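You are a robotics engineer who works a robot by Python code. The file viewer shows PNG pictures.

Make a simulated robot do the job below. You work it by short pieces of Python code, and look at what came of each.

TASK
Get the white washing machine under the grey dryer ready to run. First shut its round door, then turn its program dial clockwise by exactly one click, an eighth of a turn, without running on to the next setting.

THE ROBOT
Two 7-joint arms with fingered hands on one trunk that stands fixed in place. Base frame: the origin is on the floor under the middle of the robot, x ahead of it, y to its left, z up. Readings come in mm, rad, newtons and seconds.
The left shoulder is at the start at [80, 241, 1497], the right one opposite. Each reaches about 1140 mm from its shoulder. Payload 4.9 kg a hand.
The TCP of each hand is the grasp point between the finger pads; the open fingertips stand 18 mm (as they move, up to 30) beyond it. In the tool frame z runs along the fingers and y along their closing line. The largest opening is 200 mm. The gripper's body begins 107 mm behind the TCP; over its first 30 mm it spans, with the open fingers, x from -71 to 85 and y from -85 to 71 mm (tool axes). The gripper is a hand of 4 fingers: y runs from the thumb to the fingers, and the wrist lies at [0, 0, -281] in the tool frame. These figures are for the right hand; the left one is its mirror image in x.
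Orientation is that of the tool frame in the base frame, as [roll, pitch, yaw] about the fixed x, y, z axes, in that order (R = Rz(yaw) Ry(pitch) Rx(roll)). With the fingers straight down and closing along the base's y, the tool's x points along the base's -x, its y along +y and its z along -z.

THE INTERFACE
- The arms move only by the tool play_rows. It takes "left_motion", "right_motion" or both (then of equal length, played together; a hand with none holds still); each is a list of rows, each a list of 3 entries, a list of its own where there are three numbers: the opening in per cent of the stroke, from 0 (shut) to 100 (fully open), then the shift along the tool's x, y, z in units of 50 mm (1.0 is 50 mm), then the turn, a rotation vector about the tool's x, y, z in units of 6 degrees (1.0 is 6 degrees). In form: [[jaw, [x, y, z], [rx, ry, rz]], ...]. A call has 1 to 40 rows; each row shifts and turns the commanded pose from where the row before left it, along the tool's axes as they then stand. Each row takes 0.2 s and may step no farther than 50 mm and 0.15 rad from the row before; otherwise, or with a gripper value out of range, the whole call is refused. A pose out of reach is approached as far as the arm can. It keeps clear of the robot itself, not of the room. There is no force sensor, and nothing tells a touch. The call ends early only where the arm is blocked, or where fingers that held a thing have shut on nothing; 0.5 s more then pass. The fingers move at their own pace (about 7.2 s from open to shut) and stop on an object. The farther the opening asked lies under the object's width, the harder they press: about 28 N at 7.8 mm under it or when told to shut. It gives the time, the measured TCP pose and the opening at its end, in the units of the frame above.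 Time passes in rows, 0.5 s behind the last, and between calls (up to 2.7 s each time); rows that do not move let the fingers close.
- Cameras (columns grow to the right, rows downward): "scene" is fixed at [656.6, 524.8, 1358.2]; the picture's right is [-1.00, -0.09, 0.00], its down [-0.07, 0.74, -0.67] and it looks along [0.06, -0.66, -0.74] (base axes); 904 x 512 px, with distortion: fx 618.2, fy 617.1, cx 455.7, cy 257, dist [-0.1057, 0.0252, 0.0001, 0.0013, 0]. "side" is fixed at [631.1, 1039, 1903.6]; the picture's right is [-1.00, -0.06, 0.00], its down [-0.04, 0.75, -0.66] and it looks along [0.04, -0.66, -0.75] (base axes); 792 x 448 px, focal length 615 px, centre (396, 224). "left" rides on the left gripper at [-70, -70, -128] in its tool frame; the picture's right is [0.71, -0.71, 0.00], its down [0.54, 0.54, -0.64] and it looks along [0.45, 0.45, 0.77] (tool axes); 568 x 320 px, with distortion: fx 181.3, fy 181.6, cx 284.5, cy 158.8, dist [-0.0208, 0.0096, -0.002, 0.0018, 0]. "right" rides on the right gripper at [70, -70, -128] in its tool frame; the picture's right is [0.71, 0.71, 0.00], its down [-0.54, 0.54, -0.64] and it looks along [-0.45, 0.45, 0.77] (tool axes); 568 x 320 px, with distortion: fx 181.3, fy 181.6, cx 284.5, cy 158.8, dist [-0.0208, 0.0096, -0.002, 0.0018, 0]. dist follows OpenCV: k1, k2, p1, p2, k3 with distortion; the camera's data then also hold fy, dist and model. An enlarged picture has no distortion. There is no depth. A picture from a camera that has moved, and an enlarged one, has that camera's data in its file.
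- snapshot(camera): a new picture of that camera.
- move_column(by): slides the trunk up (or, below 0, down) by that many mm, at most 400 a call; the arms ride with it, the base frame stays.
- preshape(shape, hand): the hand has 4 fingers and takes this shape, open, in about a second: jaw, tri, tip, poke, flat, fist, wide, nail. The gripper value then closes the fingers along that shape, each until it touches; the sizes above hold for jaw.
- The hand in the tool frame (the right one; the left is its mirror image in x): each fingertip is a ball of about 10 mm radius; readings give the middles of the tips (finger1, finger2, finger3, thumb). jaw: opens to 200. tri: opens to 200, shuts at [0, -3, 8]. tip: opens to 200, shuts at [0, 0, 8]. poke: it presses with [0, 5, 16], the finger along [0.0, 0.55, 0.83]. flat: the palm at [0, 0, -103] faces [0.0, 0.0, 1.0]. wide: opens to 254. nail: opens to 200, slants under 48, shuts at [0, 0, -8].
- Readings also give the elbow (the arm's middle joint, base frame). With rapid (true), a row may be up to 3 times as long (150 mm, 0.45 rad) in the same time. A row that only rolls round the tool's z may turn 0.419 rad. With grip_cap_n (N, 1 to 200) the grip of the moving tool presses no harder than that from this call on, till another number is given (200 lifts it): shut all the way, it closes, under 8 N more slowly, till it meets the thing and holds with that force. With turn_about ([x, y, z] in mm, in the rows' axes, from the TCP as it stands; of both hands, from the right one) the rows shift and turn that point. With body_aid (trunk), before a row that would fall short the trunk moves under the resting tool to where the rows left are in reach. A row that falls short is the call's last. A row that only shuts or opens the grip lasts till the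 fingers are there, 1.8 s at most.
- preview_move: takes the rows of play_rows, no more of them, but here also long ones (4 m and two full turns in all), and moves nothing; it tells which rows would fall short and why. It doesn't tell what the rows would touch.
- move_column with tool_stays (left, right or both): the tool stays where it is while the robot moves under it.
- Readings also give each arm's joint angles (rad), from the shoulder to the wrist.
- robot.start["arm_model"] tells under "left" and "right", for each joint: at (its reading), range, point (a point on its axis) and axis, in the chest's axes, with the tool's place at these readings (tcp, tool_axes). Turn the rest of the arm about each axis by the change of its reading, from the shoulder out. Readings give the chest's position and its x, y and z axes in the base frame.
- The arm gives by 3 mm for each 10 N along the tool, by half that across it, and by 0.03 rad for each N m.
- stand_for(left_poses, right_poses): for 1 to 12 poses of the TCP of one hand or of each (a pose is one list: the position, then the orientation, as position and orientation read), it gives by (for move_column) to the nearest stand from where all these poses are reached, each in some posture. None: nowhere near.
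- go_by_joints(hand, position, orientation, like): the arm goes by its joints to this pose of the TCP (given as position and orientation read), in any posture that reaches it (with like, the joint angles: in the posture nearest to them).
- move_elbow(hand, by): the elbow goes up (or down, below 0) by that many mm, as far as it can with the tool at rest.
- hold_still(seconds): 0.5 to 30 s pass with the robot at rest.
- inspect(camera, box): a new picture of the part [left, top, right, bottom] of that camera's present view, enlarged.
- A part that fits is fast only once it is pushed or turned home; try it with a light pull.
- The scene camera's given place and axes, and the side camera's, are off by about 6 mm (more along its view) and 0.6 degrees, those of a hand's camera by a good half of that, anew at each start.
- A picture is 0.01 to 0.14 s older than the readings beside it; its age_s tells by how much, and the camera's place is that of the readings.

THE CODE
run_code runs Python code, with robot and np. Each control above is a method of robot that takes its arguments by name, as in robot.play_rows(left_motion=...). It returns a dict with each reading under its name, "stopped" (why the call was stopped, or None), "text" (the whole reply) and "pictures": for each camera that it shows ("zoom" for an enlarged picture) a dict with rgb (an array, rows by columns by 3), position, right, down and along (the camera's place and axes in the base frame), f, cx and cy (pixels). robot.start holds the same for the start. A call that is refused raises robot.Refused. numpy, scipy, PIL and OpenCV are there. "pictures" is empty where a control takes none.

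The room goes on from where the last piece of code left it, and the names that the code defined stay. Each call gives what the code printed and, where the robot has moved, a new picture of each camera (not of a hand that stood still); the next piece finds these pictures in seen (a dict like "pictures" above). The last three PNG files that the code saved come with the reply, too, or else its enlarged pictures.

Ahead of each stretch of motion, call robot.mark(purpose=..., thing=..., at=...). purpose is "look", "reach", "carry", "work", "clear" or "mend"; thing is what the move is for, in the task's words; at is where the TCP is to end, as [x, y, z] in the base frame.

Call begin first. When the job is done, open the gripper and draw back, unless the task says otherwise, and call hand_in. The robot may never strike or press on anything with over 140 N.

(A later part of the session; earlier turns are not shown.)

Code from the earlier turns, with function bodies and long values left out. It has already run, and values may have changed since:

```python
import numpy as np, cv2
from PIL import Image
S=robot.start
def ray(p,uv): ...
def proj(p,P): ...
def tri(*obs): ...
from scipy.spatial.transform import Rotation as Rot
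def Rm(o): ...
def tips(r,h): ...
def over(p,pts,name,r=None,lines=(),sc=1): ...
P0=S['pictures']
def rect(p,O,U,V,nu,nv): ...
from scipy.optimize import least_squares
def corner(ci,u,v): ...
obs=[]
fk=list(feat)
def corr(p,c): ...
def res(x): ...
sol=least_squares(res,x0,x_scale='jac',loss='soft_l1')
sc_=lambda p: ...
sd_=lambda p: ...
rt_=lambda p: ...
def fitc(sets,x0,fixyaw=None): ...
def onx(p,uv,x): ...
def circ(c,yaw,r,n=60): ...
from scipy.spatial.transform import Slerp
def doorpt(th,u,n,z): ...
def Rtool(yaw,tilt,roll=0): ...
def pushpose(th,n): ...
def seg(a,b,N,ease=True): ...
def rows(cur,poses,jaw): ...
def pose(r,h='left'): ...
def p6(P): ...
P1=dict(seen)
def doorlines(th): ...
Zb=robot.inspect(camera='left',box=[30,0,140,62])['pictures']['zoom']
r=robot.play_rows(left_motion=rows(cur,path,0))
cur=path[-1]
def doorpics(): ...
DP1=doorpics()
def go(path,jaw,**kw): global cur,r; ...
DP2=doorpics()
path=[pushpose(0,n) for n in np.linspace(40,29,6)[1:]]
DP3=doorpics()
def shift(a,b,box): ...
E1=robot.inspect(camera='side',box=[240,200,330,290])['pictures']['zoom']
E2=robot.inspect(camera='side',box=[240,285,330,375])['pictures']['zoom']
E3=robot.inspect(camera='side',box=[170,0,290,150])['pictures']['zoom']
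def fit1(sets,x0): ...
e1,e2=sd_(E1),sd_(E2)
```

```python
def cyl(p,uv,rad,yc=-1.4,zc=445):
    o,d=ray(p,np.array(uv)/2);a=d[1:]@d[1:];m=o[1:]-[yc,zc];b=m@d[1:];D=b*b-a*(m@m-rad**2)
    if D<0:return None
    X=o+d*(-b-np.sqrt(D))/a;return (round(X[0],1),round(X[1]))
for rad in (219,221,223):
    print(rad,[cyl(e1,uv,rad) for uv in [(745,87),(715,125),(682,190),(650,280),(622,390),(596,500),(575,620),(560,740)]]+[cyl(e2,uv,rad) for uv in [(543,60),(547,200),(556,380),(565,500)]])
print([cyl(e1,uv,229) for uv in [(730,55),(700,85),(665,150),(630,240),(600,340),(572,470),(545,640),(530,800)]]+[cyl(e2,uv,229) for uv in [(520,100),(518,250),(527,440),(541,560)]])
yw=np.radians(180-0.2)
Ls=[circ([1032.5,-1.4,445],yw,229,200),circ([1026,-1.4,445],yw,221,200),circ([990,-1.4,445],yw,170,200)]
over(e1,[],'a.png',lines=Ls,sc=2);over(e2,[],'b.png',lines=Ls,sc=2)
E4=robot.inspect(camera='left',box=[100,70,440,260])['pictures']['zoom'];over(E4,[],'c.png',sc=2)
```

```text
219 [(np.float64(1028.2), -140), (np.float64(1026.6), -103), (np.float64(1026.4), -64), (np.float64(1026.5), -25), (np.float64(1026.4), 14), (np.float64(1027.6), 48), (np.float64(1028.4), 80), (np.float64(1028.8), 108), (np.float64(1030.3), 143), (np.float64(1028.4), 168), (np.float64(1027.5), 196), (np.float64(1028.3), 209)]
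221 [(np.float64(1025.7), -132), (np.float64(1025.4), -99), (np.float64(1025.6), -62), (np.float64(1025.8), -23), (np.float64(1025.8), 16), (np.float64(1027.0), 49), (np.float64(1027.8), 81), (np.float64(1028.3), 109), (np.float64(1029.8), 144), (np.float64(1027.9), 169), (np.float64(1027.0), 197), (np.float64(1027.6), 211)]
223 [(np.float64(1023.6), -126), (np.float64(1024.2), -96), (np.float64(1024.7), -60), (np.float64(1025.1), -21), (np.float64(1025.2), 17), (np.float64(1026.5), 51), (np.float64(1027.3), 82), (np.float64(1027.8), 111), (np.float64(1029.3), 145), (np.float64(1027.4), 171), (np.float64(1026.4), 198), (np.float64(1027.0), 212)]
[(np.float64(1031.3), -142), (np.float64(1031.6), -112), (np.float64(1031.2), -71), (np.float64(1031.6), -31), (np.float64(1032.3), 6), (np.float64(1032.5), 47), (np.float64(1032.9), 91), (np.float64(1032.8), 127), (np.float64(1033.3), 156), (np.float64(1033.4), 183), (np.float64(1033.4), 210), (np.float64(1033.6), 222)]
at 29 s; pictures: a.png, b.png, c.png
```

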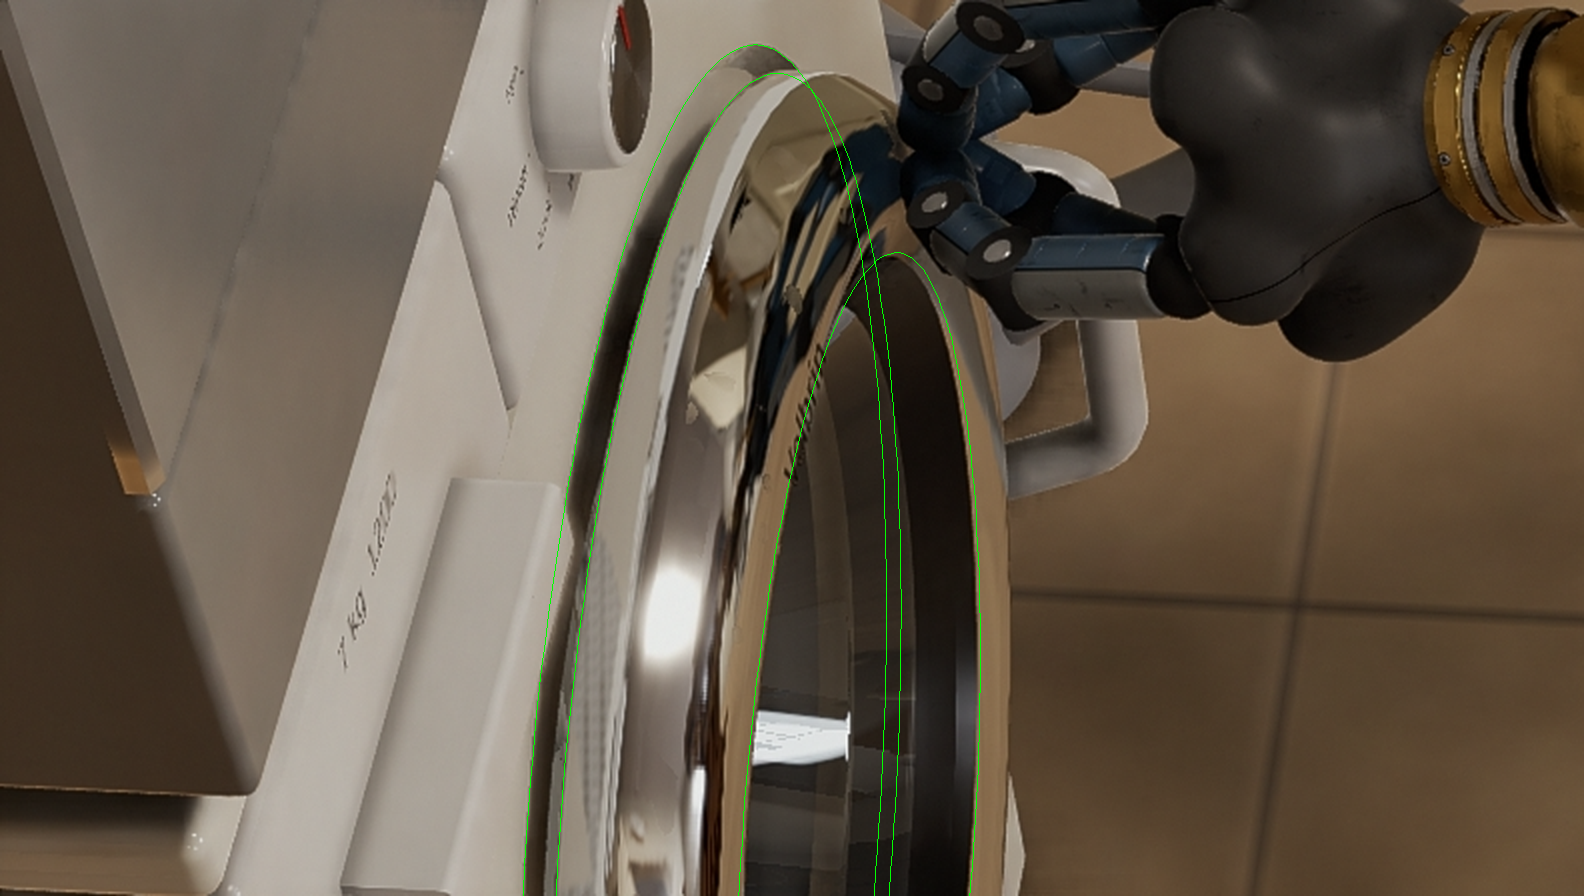

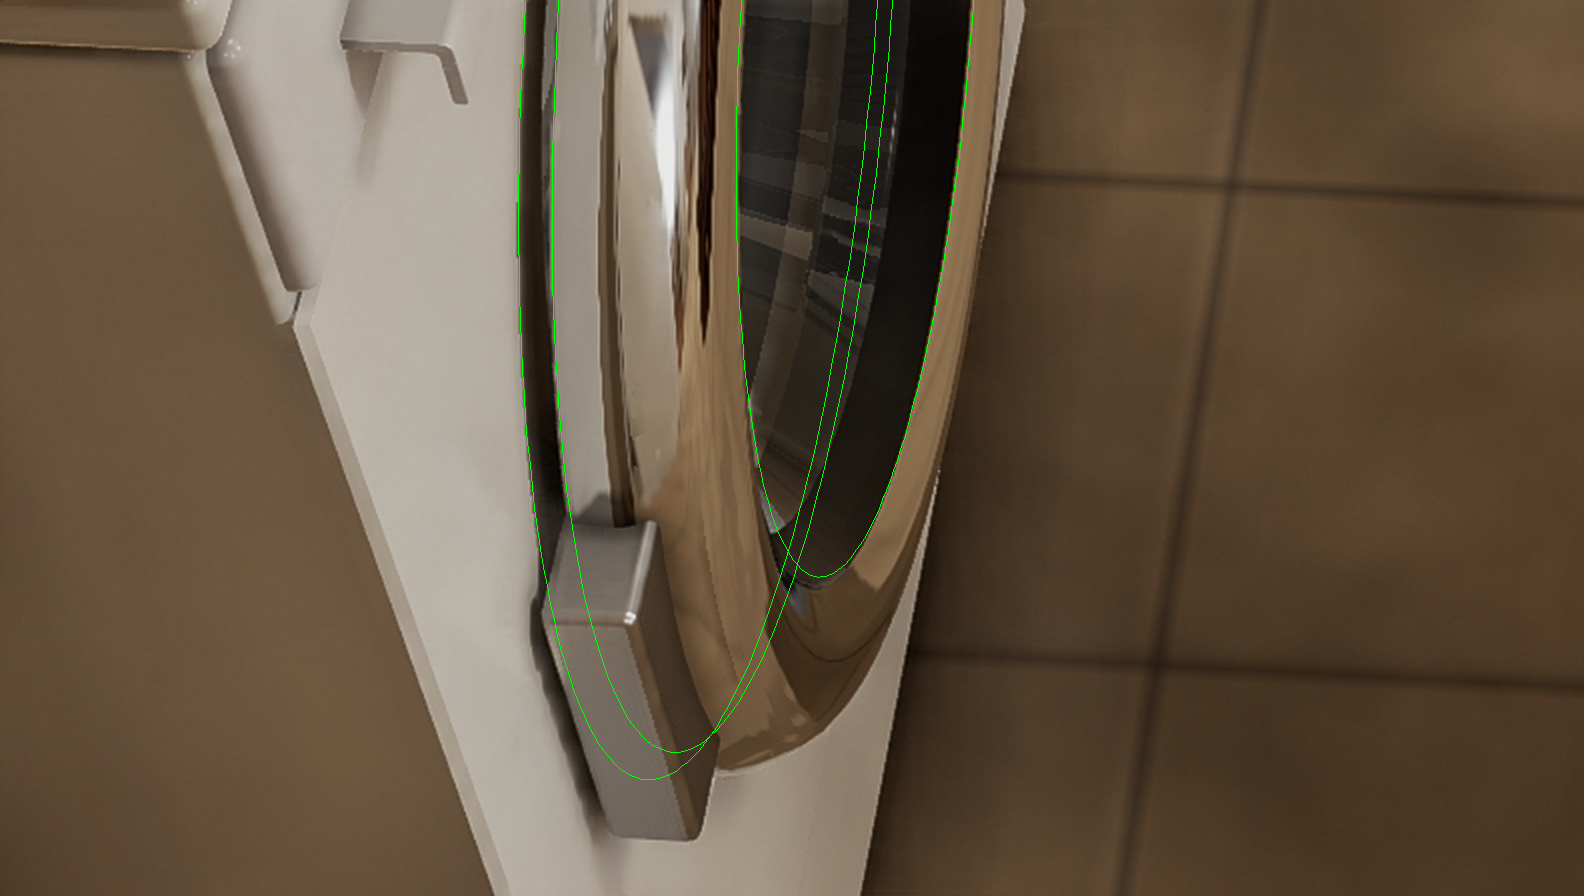

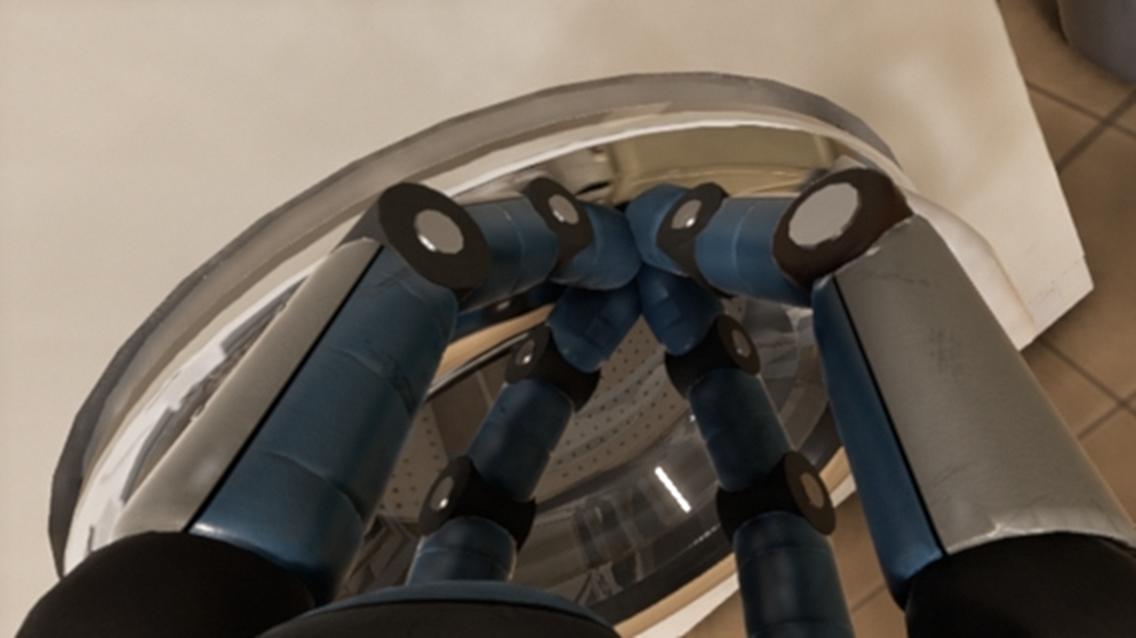

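```python
AM=S['arm_model']['left']
def fk_(q):
    p=np.array(AM['tcp'],float);R=np.array(AM['tool_axes'],float).T;e=np.array(AM['point'][3],float)
    for i in range(6,-1,-1):
        Q=Rot.from_rotvec(np.array(AM['axis'][i])*(q[i]-AM['at'][i])).as_matrix();o=np.array(AM['point'][i])
        p=o+Q@(p-o);R=Q@R
        if i<3:e=o+Q@(e-o)
    Cc=np.array(r['chest axes']).T;c=np.array(r['chest position'])
    return c+Cc@p,Cc@R,c+Cc@e
def ik(P,q0):
    f=lambda q:np.concatenate([(fk_(q)[0]-P[0])/100,Rot.from_matrix(P[1].T@fk_(q)[1]).as_rotvec()*3,0.01*(q-q0)*np.array([1,1,5,1,.3,.3,.3])])
    return least_squares(f,q0).x
def bez(a,c1,c2,b,N):
    s=np.arange(1,N+1)/N;s=0.4*s+0.6*(3*s**2-2*s**3)
    sl=Slerp([0,1],Rot.from_matrix([a[1],b[1]]))
    out=[]
    for t in s:
        w=np.clip((t-0.08)/0.92,0,1)
        out.append(((1-t)**3*a[0]+3*t*(1-t)**2*c1+3*t*t*(1-t)*c2+t**3*b[0],sl(w).as_matrix()))
    return out
for roll in (0,30):
    pd=(np.array([968,4,777.]),Rtool(0,0,roll))
    path=bez(cur,cur[0]+[-95,0,5],pd[0]+[-70,-5,-5],pd,20)
    q=np.array(r['left_joint angles'])
    for i,P in enumerate(path+[(np.array([1008,4,777.]),Rtool(0,0,roll)),(np.array([1008,4,777.]),Rtool(0,0,roll+45))]):
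        q=ik(P,q)
        if i%4==3 or i>=20:print(roll,P[0].round(),q.round(2))
    print(robot.preview_move(left_motion=rows(cur,path,40))['text'])
```

```text
0 [ 948. -134.  599.] [-0.56  0.58  0.15  0.98 -0.6  -0.39  2.12]
0 [917. -98. 647.] [-0.58  0.45  0.15  1.25 -0.67 -0.46  2.18]
0 [917. -44. 717.] [-0.54  0.4   0.16  1.42 -0.7  -0.49  2.18]
0 [942.  -6. 765.] [-0.5   0.43  0.16  1.43 -0.81 -0.45  2.27]
0 [968.   4. 777.] [-0.48  0.48  0.16  1.33 -1.03 -0.39  2.49]
0 [1008.    4.  777.] [-0.44  0.58  0.16  1.17 -1.14 -0.34  2.59]
0 [1008.    4.  777.] [-0.44  0.58  0.16  1.17 -1.14 -0.34  1.81]
every row is in reach
left fingertips at the last pose, as now bent (base frame): [[968.0, 2.0, 785.0], [970.0, 12.0, 773.0], [975.0, -1.0, 764.0], [973.0, -12.0, 778.0]]
30 [ 948. -134.  599.] [-0.56  0.58  0.15  0.98 -0.61 -0.4   2.09]
30 [917. -98. 647.] [-0.58  0.45  0.15  1.24 -0.7  -0.5   2.04]
30 [917. -44. 717.] [-0.55  0.4   0.16  1.42 -0.73 -0.53  1.9 ]
30 [942.  -6. 765.] [-0.5   0.43  0.16  1.42 -0.83 -0.47  1.84]
30 [968.   4. 777.] [-0.48  0.48  0.16  1.33 -1.03 -0.39  1.96]
30 [1008.    4.  777.] [-0.44  0.58  0.16  1.17 -1.14 -0.34  2.07]
30 [1008.    4.  777.] [-0.44  0.58  0.16  1.17 -1.14 -0.34  1.29]
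every row is in reach
left fingertips at the last pose, as now bent (base frame): [[968.0, -1.0, 783.0], [969.0, 13.0, 777.0], [974.0, 7.0, 763.0], [973.0, -10.0, 770.0]]
at 32 s; pictures: scene, side
```

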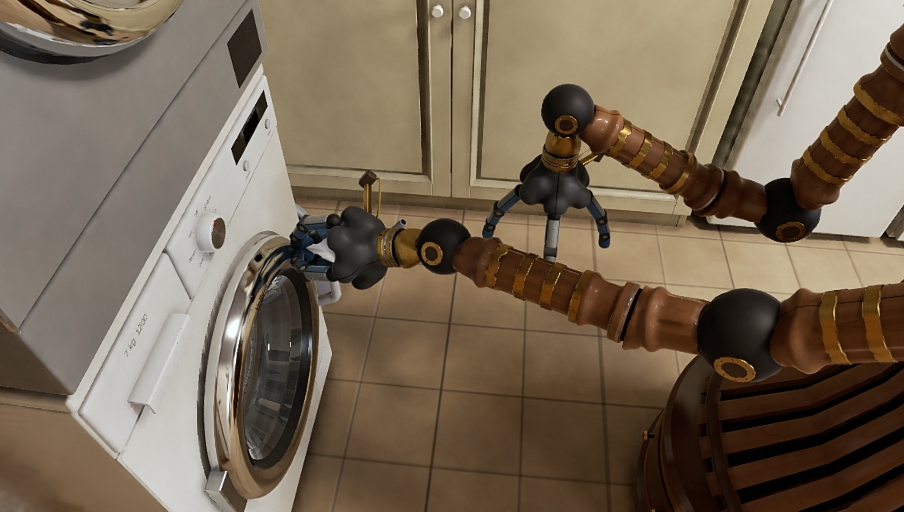

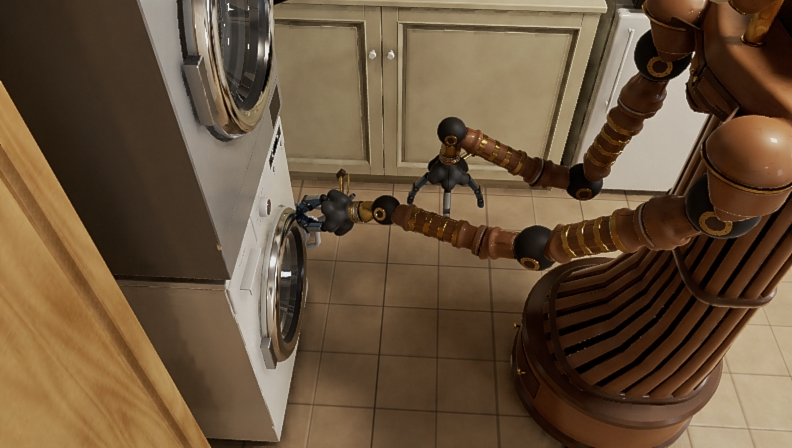

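```python
pd=(np.array([970,4,777.]),Rtool(0,0,0))
path=bez(cur,cur[0]+[-85,0,5],pd[0]+[-60,-5,-5],pd,18)
robot.mark(purpose='reach',thing='program dial',at=[1008,4,777])
go(path,[0]*3+[38]*15)
G1=robot.inspect(camera='left',box=[214,70,354,170])['pictures']['zoom']
G2=robot.inspect(camera='scene',box=[160,180,290,290])['pictures']['zoom']
G3=robot.inspect(camera='side',box=[235,170,315,250])['pictures']['zoom']
F5=sol.x[22:].reshape(-1,3)[:5];RG=r
over(G1,F5,'a.png',sc=2);over(sc_(G2),tips(r,'left'),'b.png',r=10);over(sd_(G3),tips(r,'left'),'c.png',r=10)
```

```text
stopped None t 36.5 pos [968.4, 4.3, 778.7] w 75.9 [[-48.2, 0.2, 8.1], [0.4, 47.7, 7.8], [48.1, 0.2, 9.3], [-0.4, -48.0, 8.0]]
lag [-1.6  0.3  1.7] [ 0.1 -0.   0. ] q [-0.595, 0.487, 0.339, 1.36, -0.977, -0.347, 2.354]
at 37 s; pictures: scene, left, side, a.png, b.png, c.png
```

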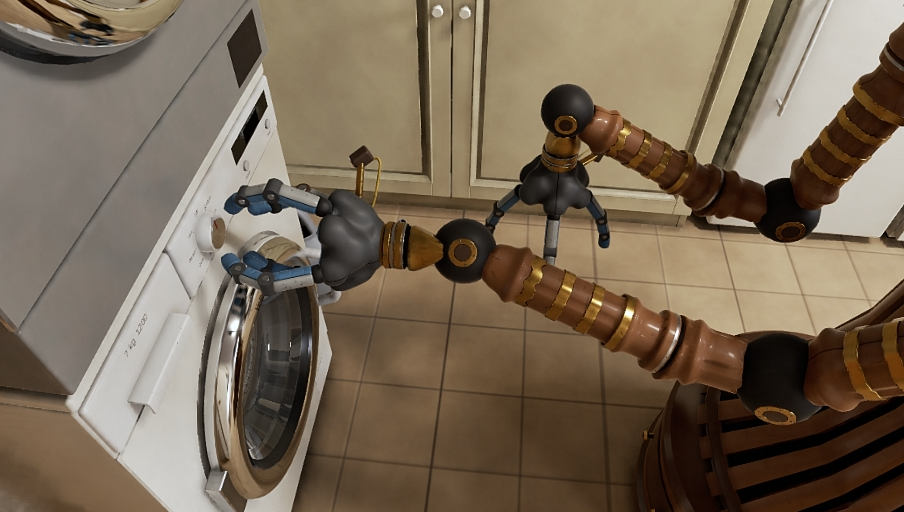

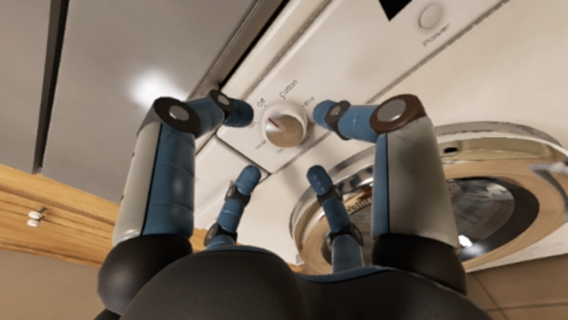

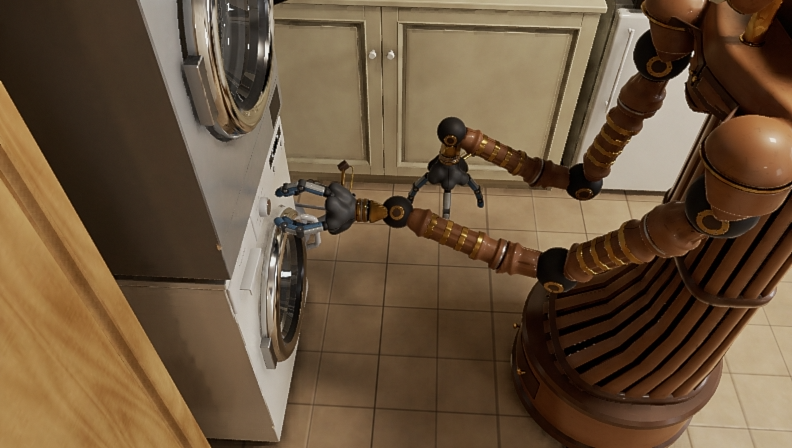

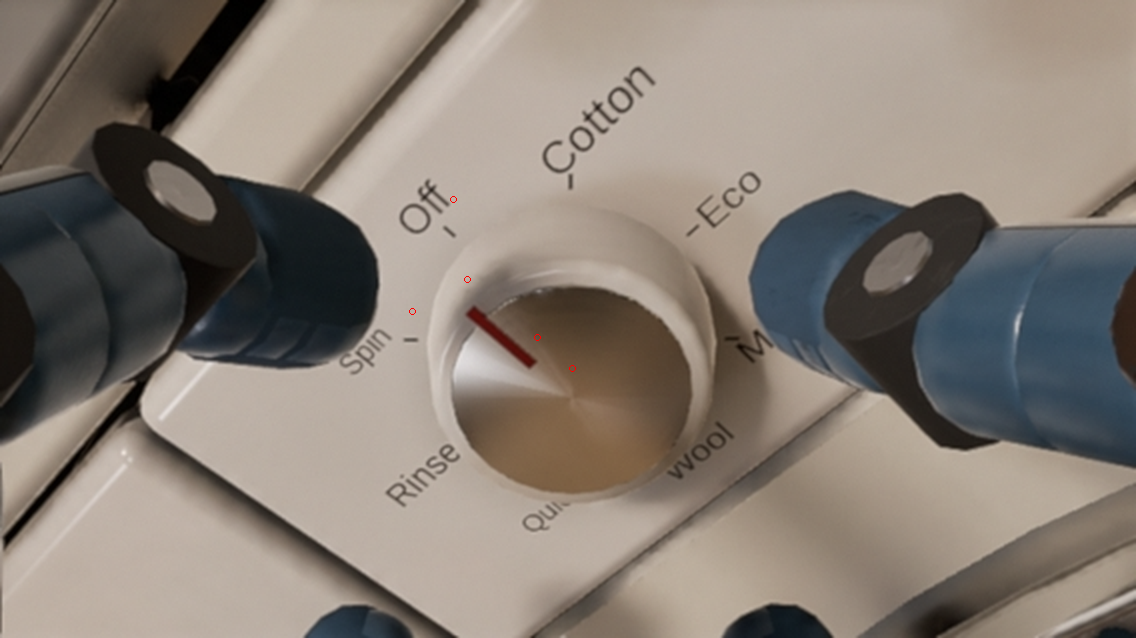

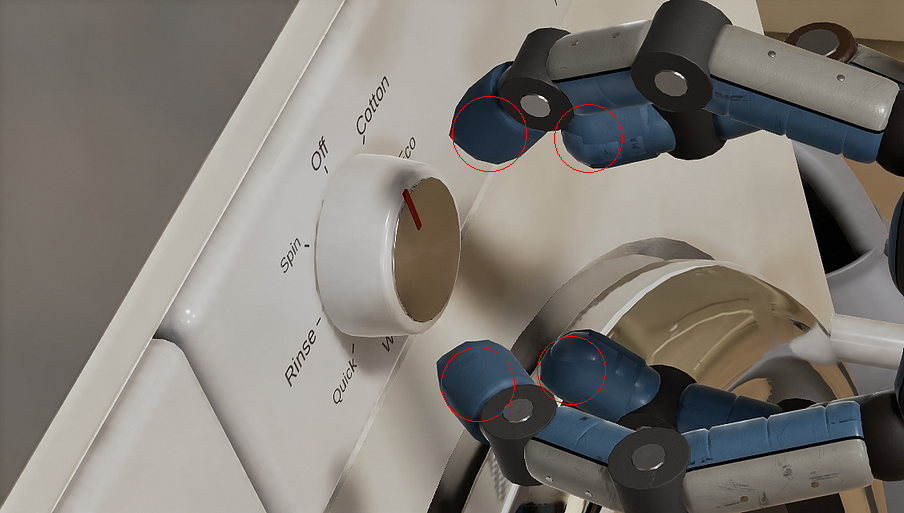

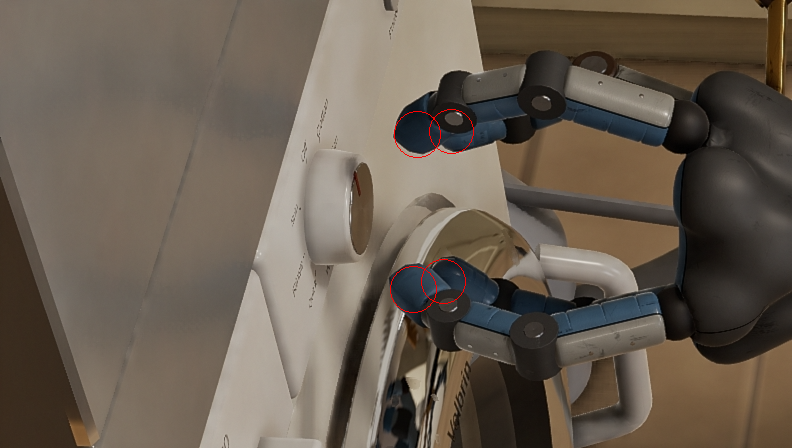

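```python
G4=robot.inspect(camera='left',box=[200,85,370,205])['pictures']['zoom']
over(G4,tips(r,'left'),'a.png',r=10,sc=3);print(proj(G4,tips(r,'left'))*3)
G5=robot.inspect(camera='right',box=[150,200,400,320])['pictures']['zoom'];over(G5,[],'b.png')
ims=[rect(p,[1200,-1000,0],[-2,0,0],[0,2,0],600,750) for p in (P0['left'],P1['left'])]
Image.fromarray(np.clip(np.hstack(ims)*1.3,0,255).astype(np.uint8)).save('c.png')
print(proj(sc_(G2),tips(r,'left')),proj(sd_(G3),tips(r,'left')))
```

```text
[[ 493.7514  207.1272]
 [ 582.1857  690.7937]
 [1091.675   682.9462]
 [1162.9373  203.802 ]]
[[489.3658 133.9152]
 [478.0033 384.8572]
 [571.3463 370.1936]
 [588.4957 138.6934]] [[417.1362 134.2988]
 [413.4553 289.6188]
 [443.8514 281.1233]
 [451.257  131.6274]]
at 37 s; pictures: a.png, b.png, c.png
```

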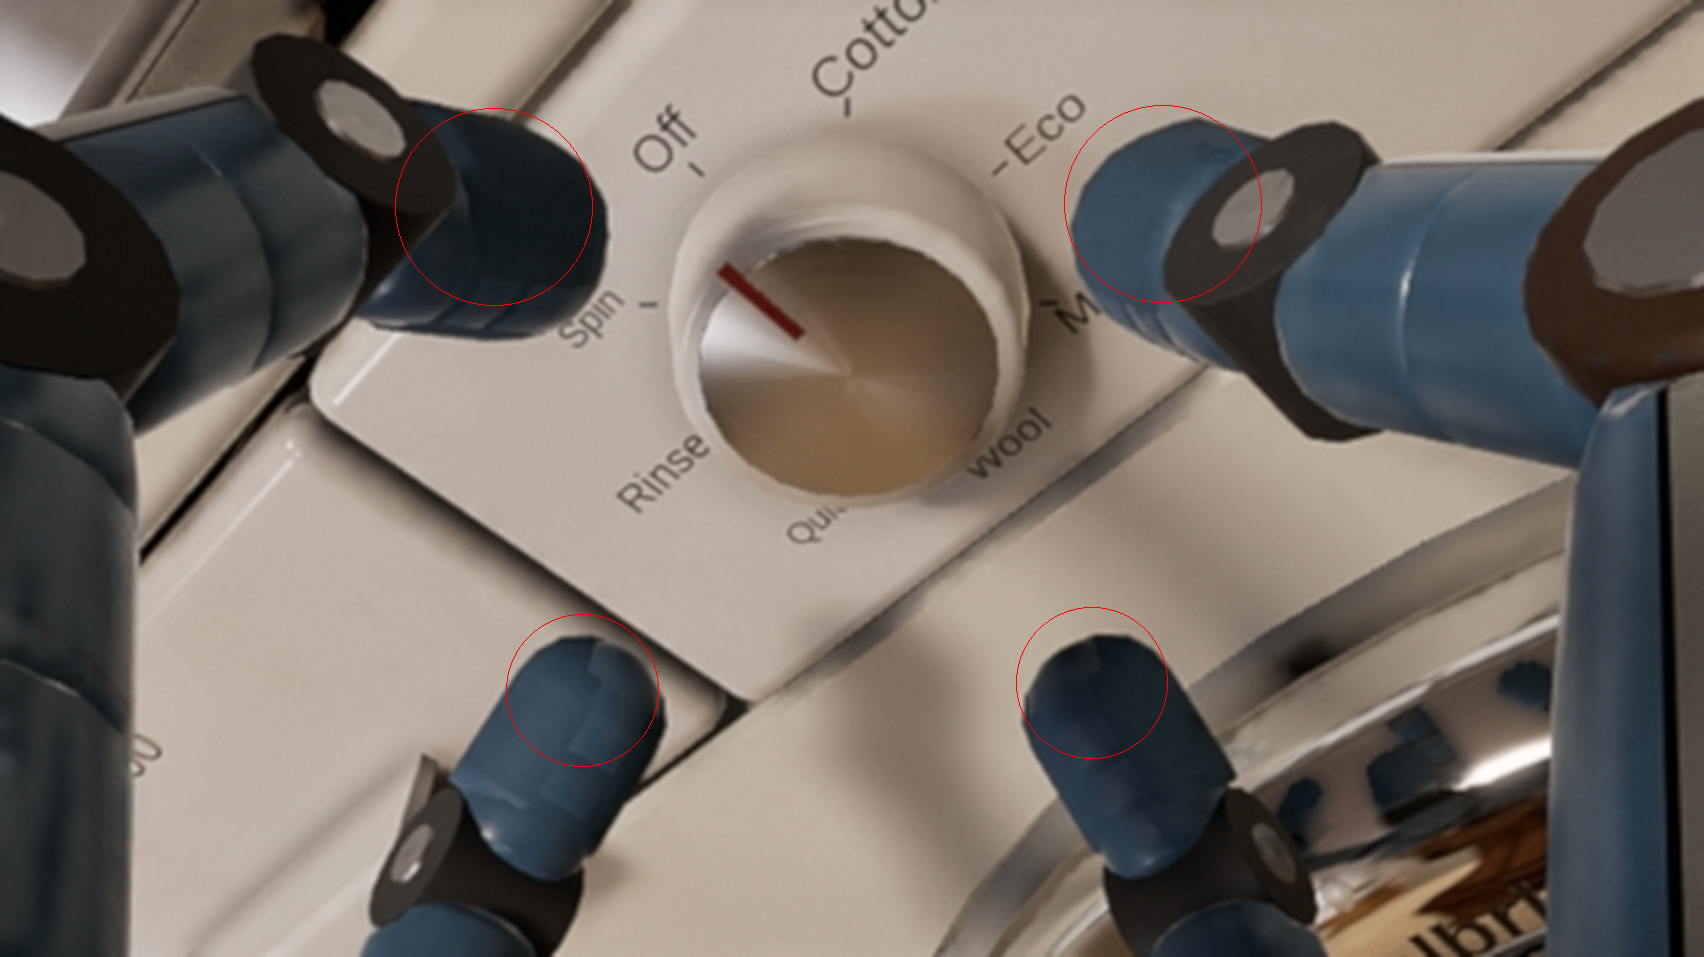

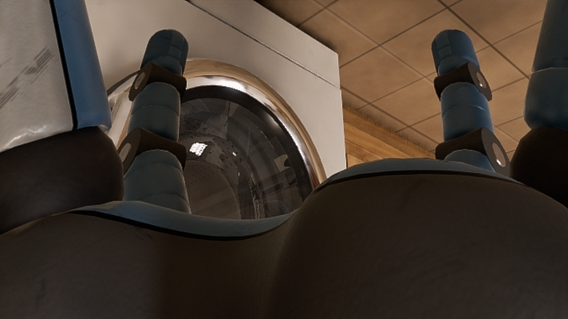

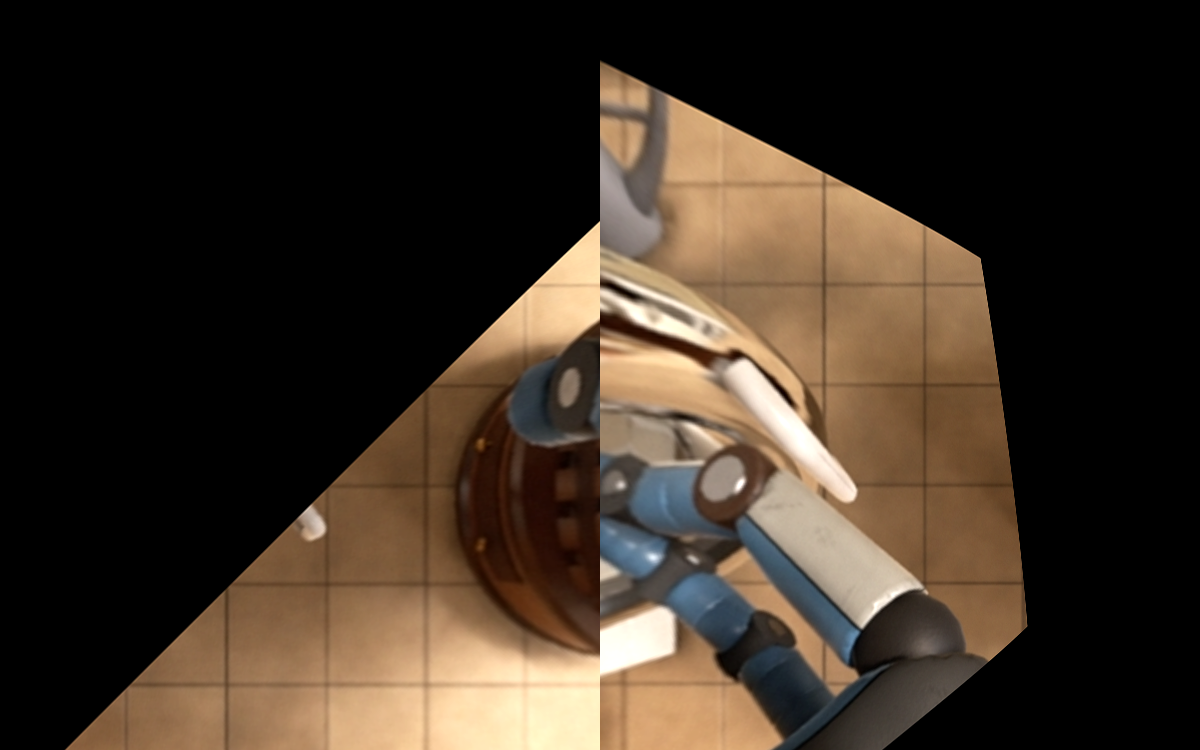

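```python
obs2=[o for o in obs]
for k,(p,L) in enumerate(((P0['left'],[(427,485),(327,585),(427,585),(227,685),(327,685),(427,685),(527,685)]),(P1['left'],[(123,184),(224,284),(324,284),(324,384),(324,484),(124,684),(24,684)]))):
    for u,v in L:
        X=corner(k,u,v);obs2.append((3,p,proj(p,X)[0],('t',round((X[0]-755)/200),round((X[1]+30)/200)),0.6))
TG=tips(RG,'left')
for X,uv in zip(TG,[(508,226),(588,711),(1100,709),(1172,224)]):obs2.append((3,G4,np.array(uv)/3,('k',X),2.5))
for X,uv in zip(TG,[(488,127),(476,377),(578,364),(592,135)]):obs2.append((0,G2,np.array(uv),('k',X),3))
for X,uv in zip(TG,[(417,131),(413,287),(447,280),(454,130)]):obs2.append((1,G3,np.array(uv),('k',X),2))
for k,uv in dict(face=(849,374),rin=(801,336),rout=(722,268),off=(697,170),spin=(648,304)).items():obs2.append((3,G4,np.array(uv)/3,('f',k),1))
for k,uv in dict(face=(533,146),rin=(452,97),rout=(317,21),off=(281,41),spin=(313,202)).items():obs2.append((3,Zb,np.array(uv)/2,('f',k),4))
def corrT(p,c):
    M=np.array([p['right'],p['down'],p['along']]).T
    return corr(p,np.concatenate([M@c[:3],M@c[3:]]))
def res2(x):
    cs=x[:24].reshape(4,6);tx,ty,ts,ta=x[24:28];F=x[28:].reshape(-1,3);rr=[]
    for ci,pic,uv,key,s in obs2:
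        if key[0]=='t':
            a,b=key[1]*ts,key[2]*ts;X=[tx+a*np.cos(ta)-b*np.sin(ta),ty+a*np.sin(ta)+b*np.cos(ta),0]
        elif key[0]=='k':X=key[1]
        else:X=F[fk.index(key[1])]
        rr+=list((proj((corrT if ci==3 else corr)(pic,cs[ci]),X)[0]-uv)/s)
    for ci,m in enumerate((1,1,.55,.55)):rr+=list(cs[ci,:3]/(5*m))+list(cs[ci,3:]/(0.008*m))
    return np.array(rr)
sol2=least_squares(res2,np.concatenate([sol.x[:18],np.zeros(6),sol.x[18:]]),x_scale='jac',loss='soft_l1')
CS2=sol2.x[:24].reshape(4,6);print(CS2,np.sqrt(np.mean(sol2.fun**2)))
FF=dict(zip(fk,sol2.x[28:].reshape(-1,3)))
for k in fk:print(k,FF[k].round(1))
lf_=lambda p:corrT(p,CS2[3])
a=onx(lf_(G4),(668/3,305/3),FF['off'][0]-3);b=onx(lf_(G4),(1030/3,305/3),FF['off'][0]-3);print('dia',np.linalg.norm(a-b))
```

```text
[[-3.6704 -1.488  -4.7854  0.0039  0.0113  0.0043]
 [ 3.5734 -4.3671  5.0837  0.0027  0.0033 -0.0008]
 [-1.0328 -4.2872  0.8098 -0.0008  0.0055 -0.0017]
 [-0.9067 -2.5469 -3.2497  0.0002  0.001   0.0011]] 1.3165505500202523
face [1008.9    4.9  776.5]
rin [1008.3    5.   785.4]
rout [1008.1    4.9  799.7]
off [1028.6    5.   805.8]
spin [1028.8   25.8  797.3]
htop [601.7  69.9 501.1]
hbot [602.7  72.5 386.8]
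dia 52.65964103657888
at 37 s; pictures: none, as the robot has not moved
```

```python
gp=(np.array([1009.8,4.7,775.2]),Rtool(0,0,0))
robot.mark(purpose='reach',thing='program dial',at=[1008.5,5,776.5])
go(seg(cur,gp,6)+[gp],[34]*6+[20])
def dialpics():
    a=robot.inspect(camera='left',box=[209,100,359,200])['pictures']['zoom']
    b=robot.inspect(camera='scene',box=[160,180,290,290])['pictures']['zoom']
    c=robot.inspect(camera='side',box=[235,170,315,250])['pictures']['zoom']
    over(a,[],'a.png',sc=2);over(b,[],'b.png');over(c,[],'c.png');return a,b,c
K1=dialpics()
```

```text
stopped None t 39.2 pos [1008.8, 4.3, 776.2] w 49.2 [[-31.2, -0.2, 6.7], [0.5, 30.8, 6.3], [31.2, 0.5, 6.3], [-0.3, -29.9, 6.8]]
lag [-1.  -0.4  1. ] [ 0.2 -0.   0. ] q [-0.564, 0.583, 0.365, 1.201, -1.103, -0.274, 2.452]
at 39 s; pictures: scene, left, side, a.png, b.png, c.png
```

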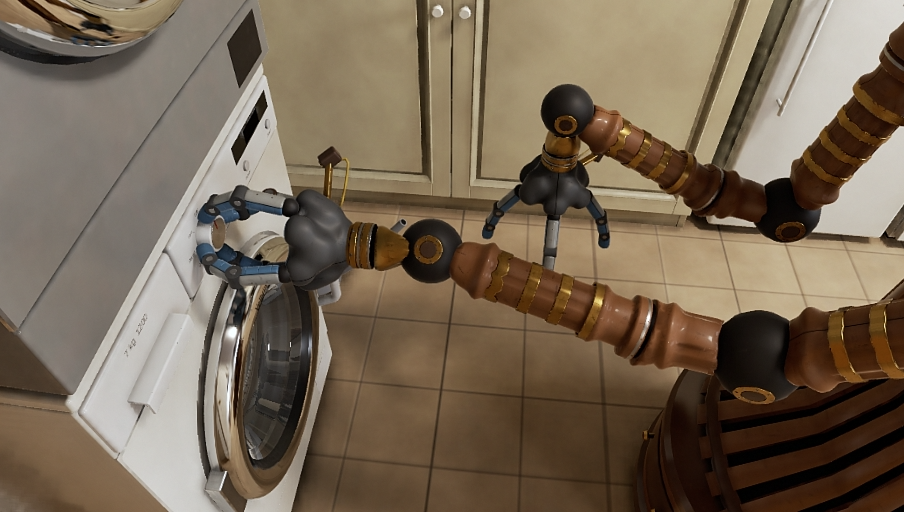

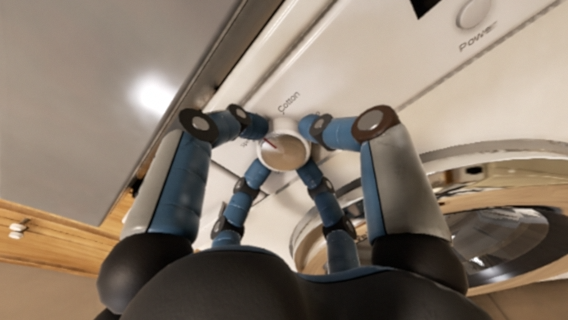

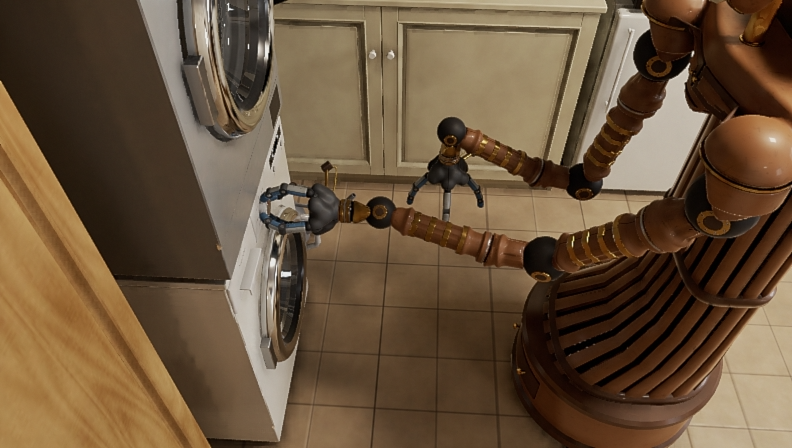

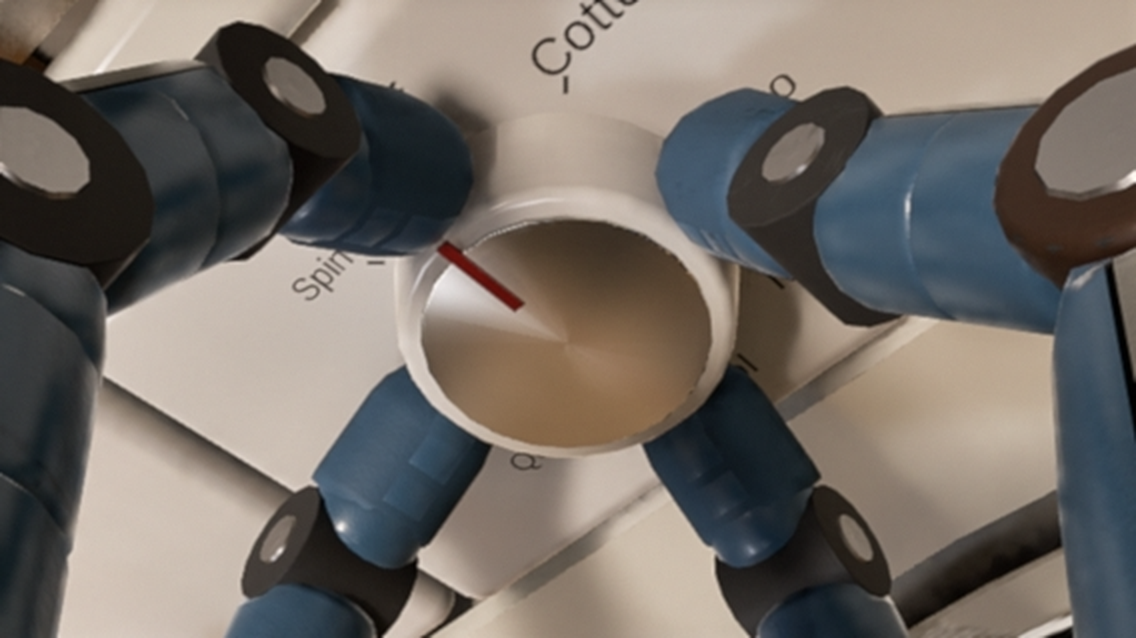

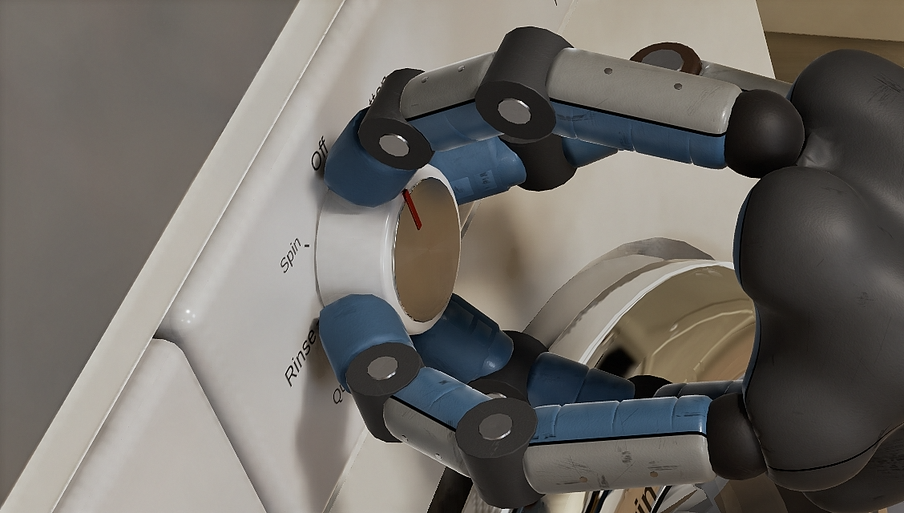

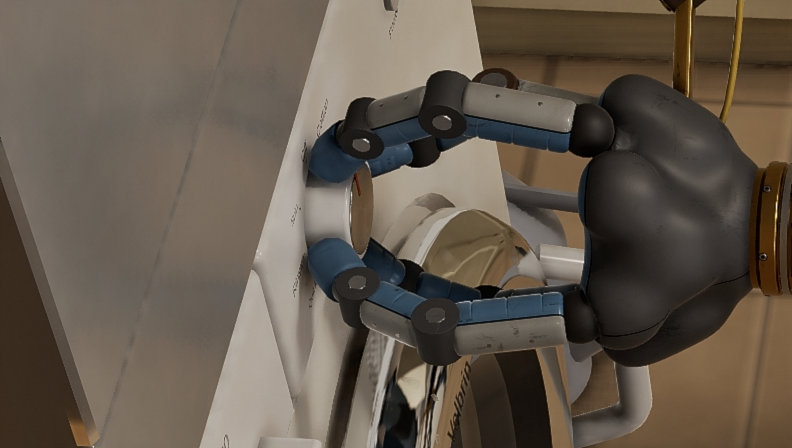

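```python
robot.mark(purpose='work',thing='program dial',at=[1008.5,5,776.5])
go(seg(cur,(gp[0],Rtool(0,0,45)),12),20)
K2=dialpics()
def redang(p,c=None):
    g=p['rgb'].astype(float);m=(g[...,0]>2.6*g[...,1])&(g[...,0]>2.6*g[...,2])&(g[...,0]>55)
    Q=np.array([onx(p,(u,v),1008.4) for v,u in np.argwhere(m)])
    Q=Q[np.linalg.norm(Q-FF['face'],axis=1)<30][:,1:]
    d=np.linalg.svd(Q-Q.mean(0))[2][0];e=Q.mean(0)-FF['face'][1:];d*=np.sign(d@e)
    return len(Q),np.degrees(np.arctan2(-d[0],d[1])).round(1),np.degrees(np.arctan2(-e[0],e[1])).round(1)
for K in (K1,K2):print(redang(lf_(K[0])),redang(corr(K[1],CS2[0])))
```

```text
stopped None t 42.1 pos [1008.9, 4.5, 776.5] w 49.2 [[-31.2, -0.2, 6.7], [0.5, 30.8, 6.3], [31.2, 0.5, 6.3], [-0.3, -29.9, 6.8]]
lag [-0.9 -0.2  1.3] [ 0.2 -0.   0. ] q [-0.431, 0.565, 0.138, 1.204, -1.089, -0.353, 1.772]
(234, np.float64(0.6), np.float64(0.8)) (162, np.float64(0.1), np.float64(2.4))
(198, np.float64(46.2), np.float64(44.6)) (230, np.float64(42.6), np.float64(47.0))
at 42 s; pictures: scene, left, side, a.png, b.png, c.png
```

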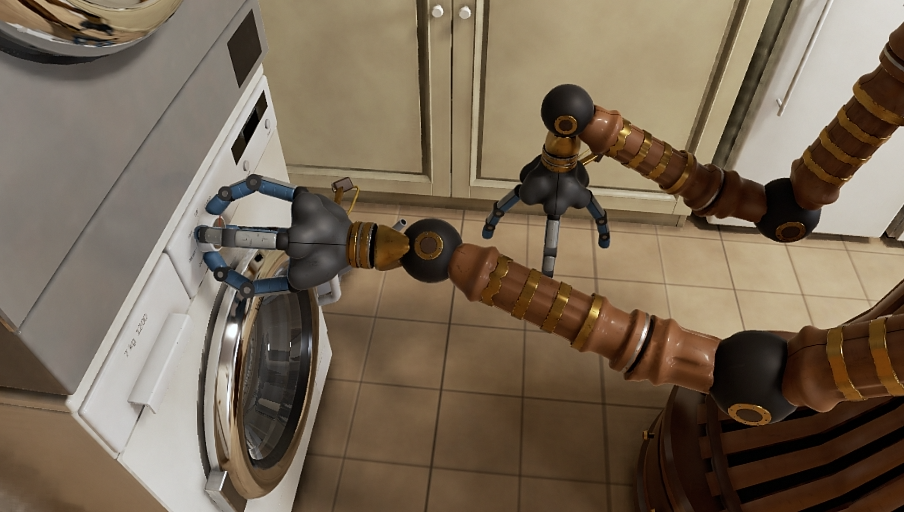

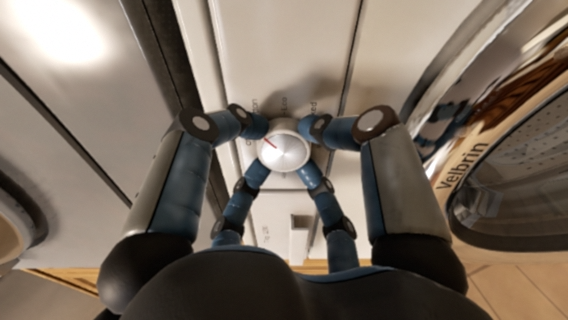

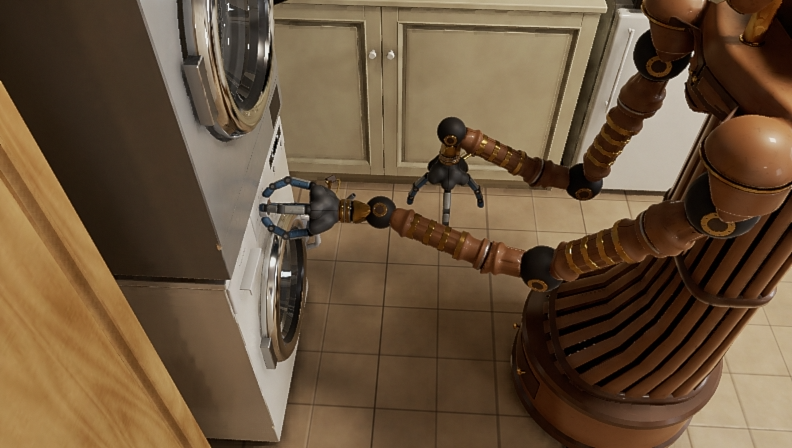

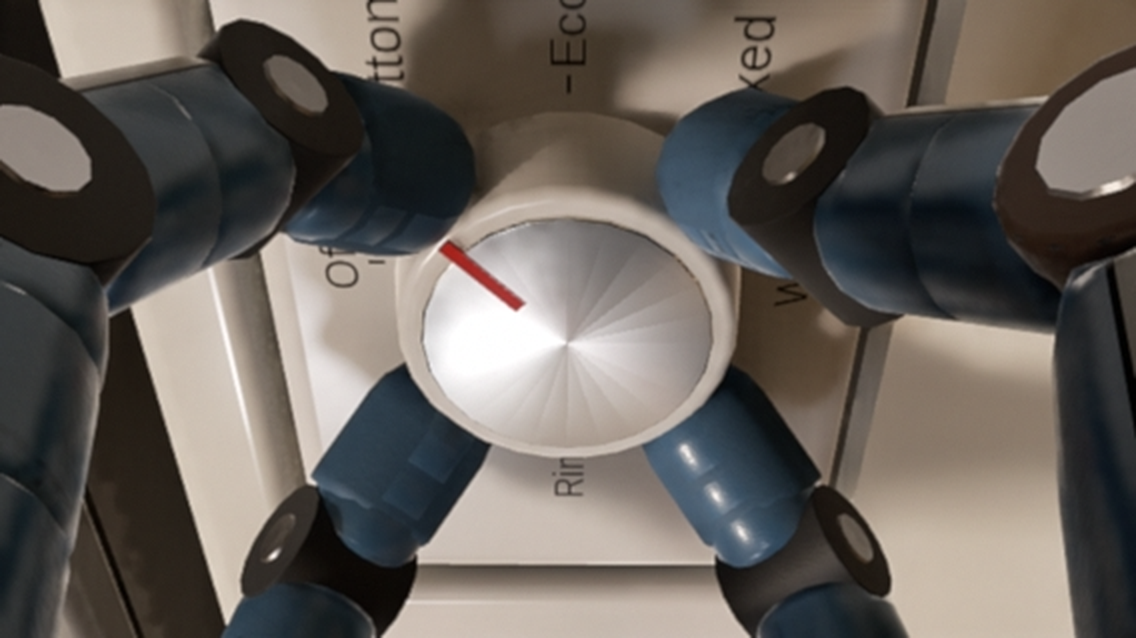

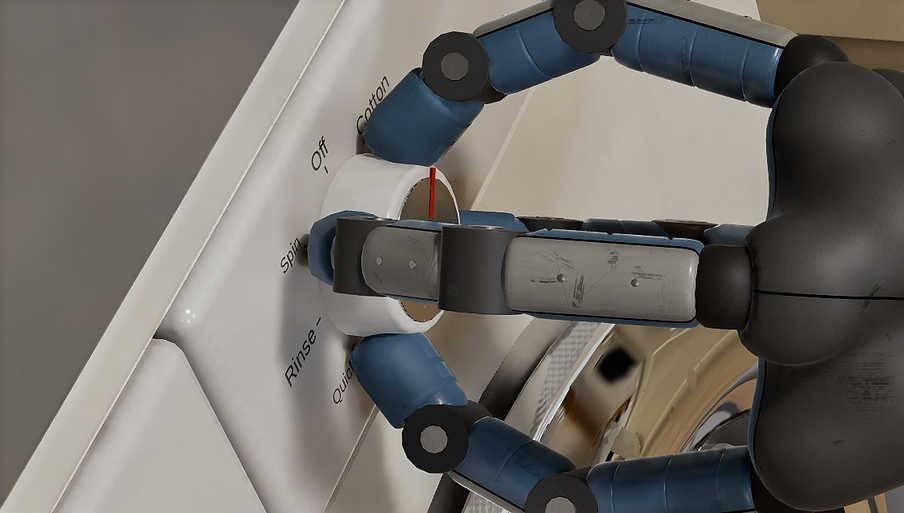

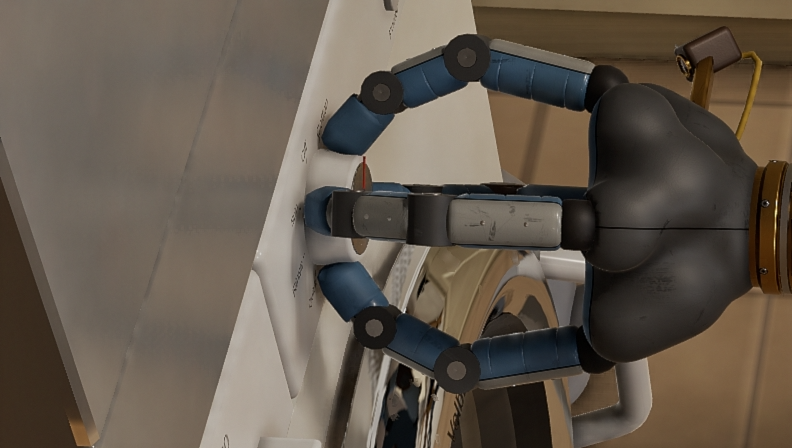

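```python
back=(cur[0]-[150,0,0],cur[1])
robot.mark(purpose='clear',thing='program dial',at=back[0].round().tolist())
go([cur]+seg(cur,back,9),[35]+[50]*9)
a=robot.inspect(camera='left',box=[234,50,334,120])['pictures']['zoom']
b=robot.inspect(camera='scene',box=[160,180,290,290])['pictures']['zoom']
c=robot.inspect(camera='side',box=[250,190,340,270])['pictures']['zoom']
over(a,[],'a.png',sc=2);over(b,[],'b.png');over(c,[],'c.png')
print(redang(lf_(a)),redang(corr(b,CS2[0])))
print('door handle shift since the press, px',shift(DP3[0],c,(480,260,560,340)))
```

```text
stopped None t 45.3 pos [857.6, 5.4, 775.8] w 99.8 [[-59.8, 0.5, 7.9], [0.4, 59.8, 7.6], [59.6, 0.2, 8.1], [-0.4, -60.2, 8.9]]
lag [-2.2  0.7  0.6] [ 0.1 -0.   0. ] q [-0.511, 0.239, 0.082, 1.691, -0.93, -0.545, 1.616]
(196, np.float64(45.7), np.float64(44.4)) (226, np.float64(42.8), np.float64(47.0))
door handle shift since the press, px [-0.4383  0.8828]
at 45 s; pictures: scene, left, side, a.png, b.png, c.png
```

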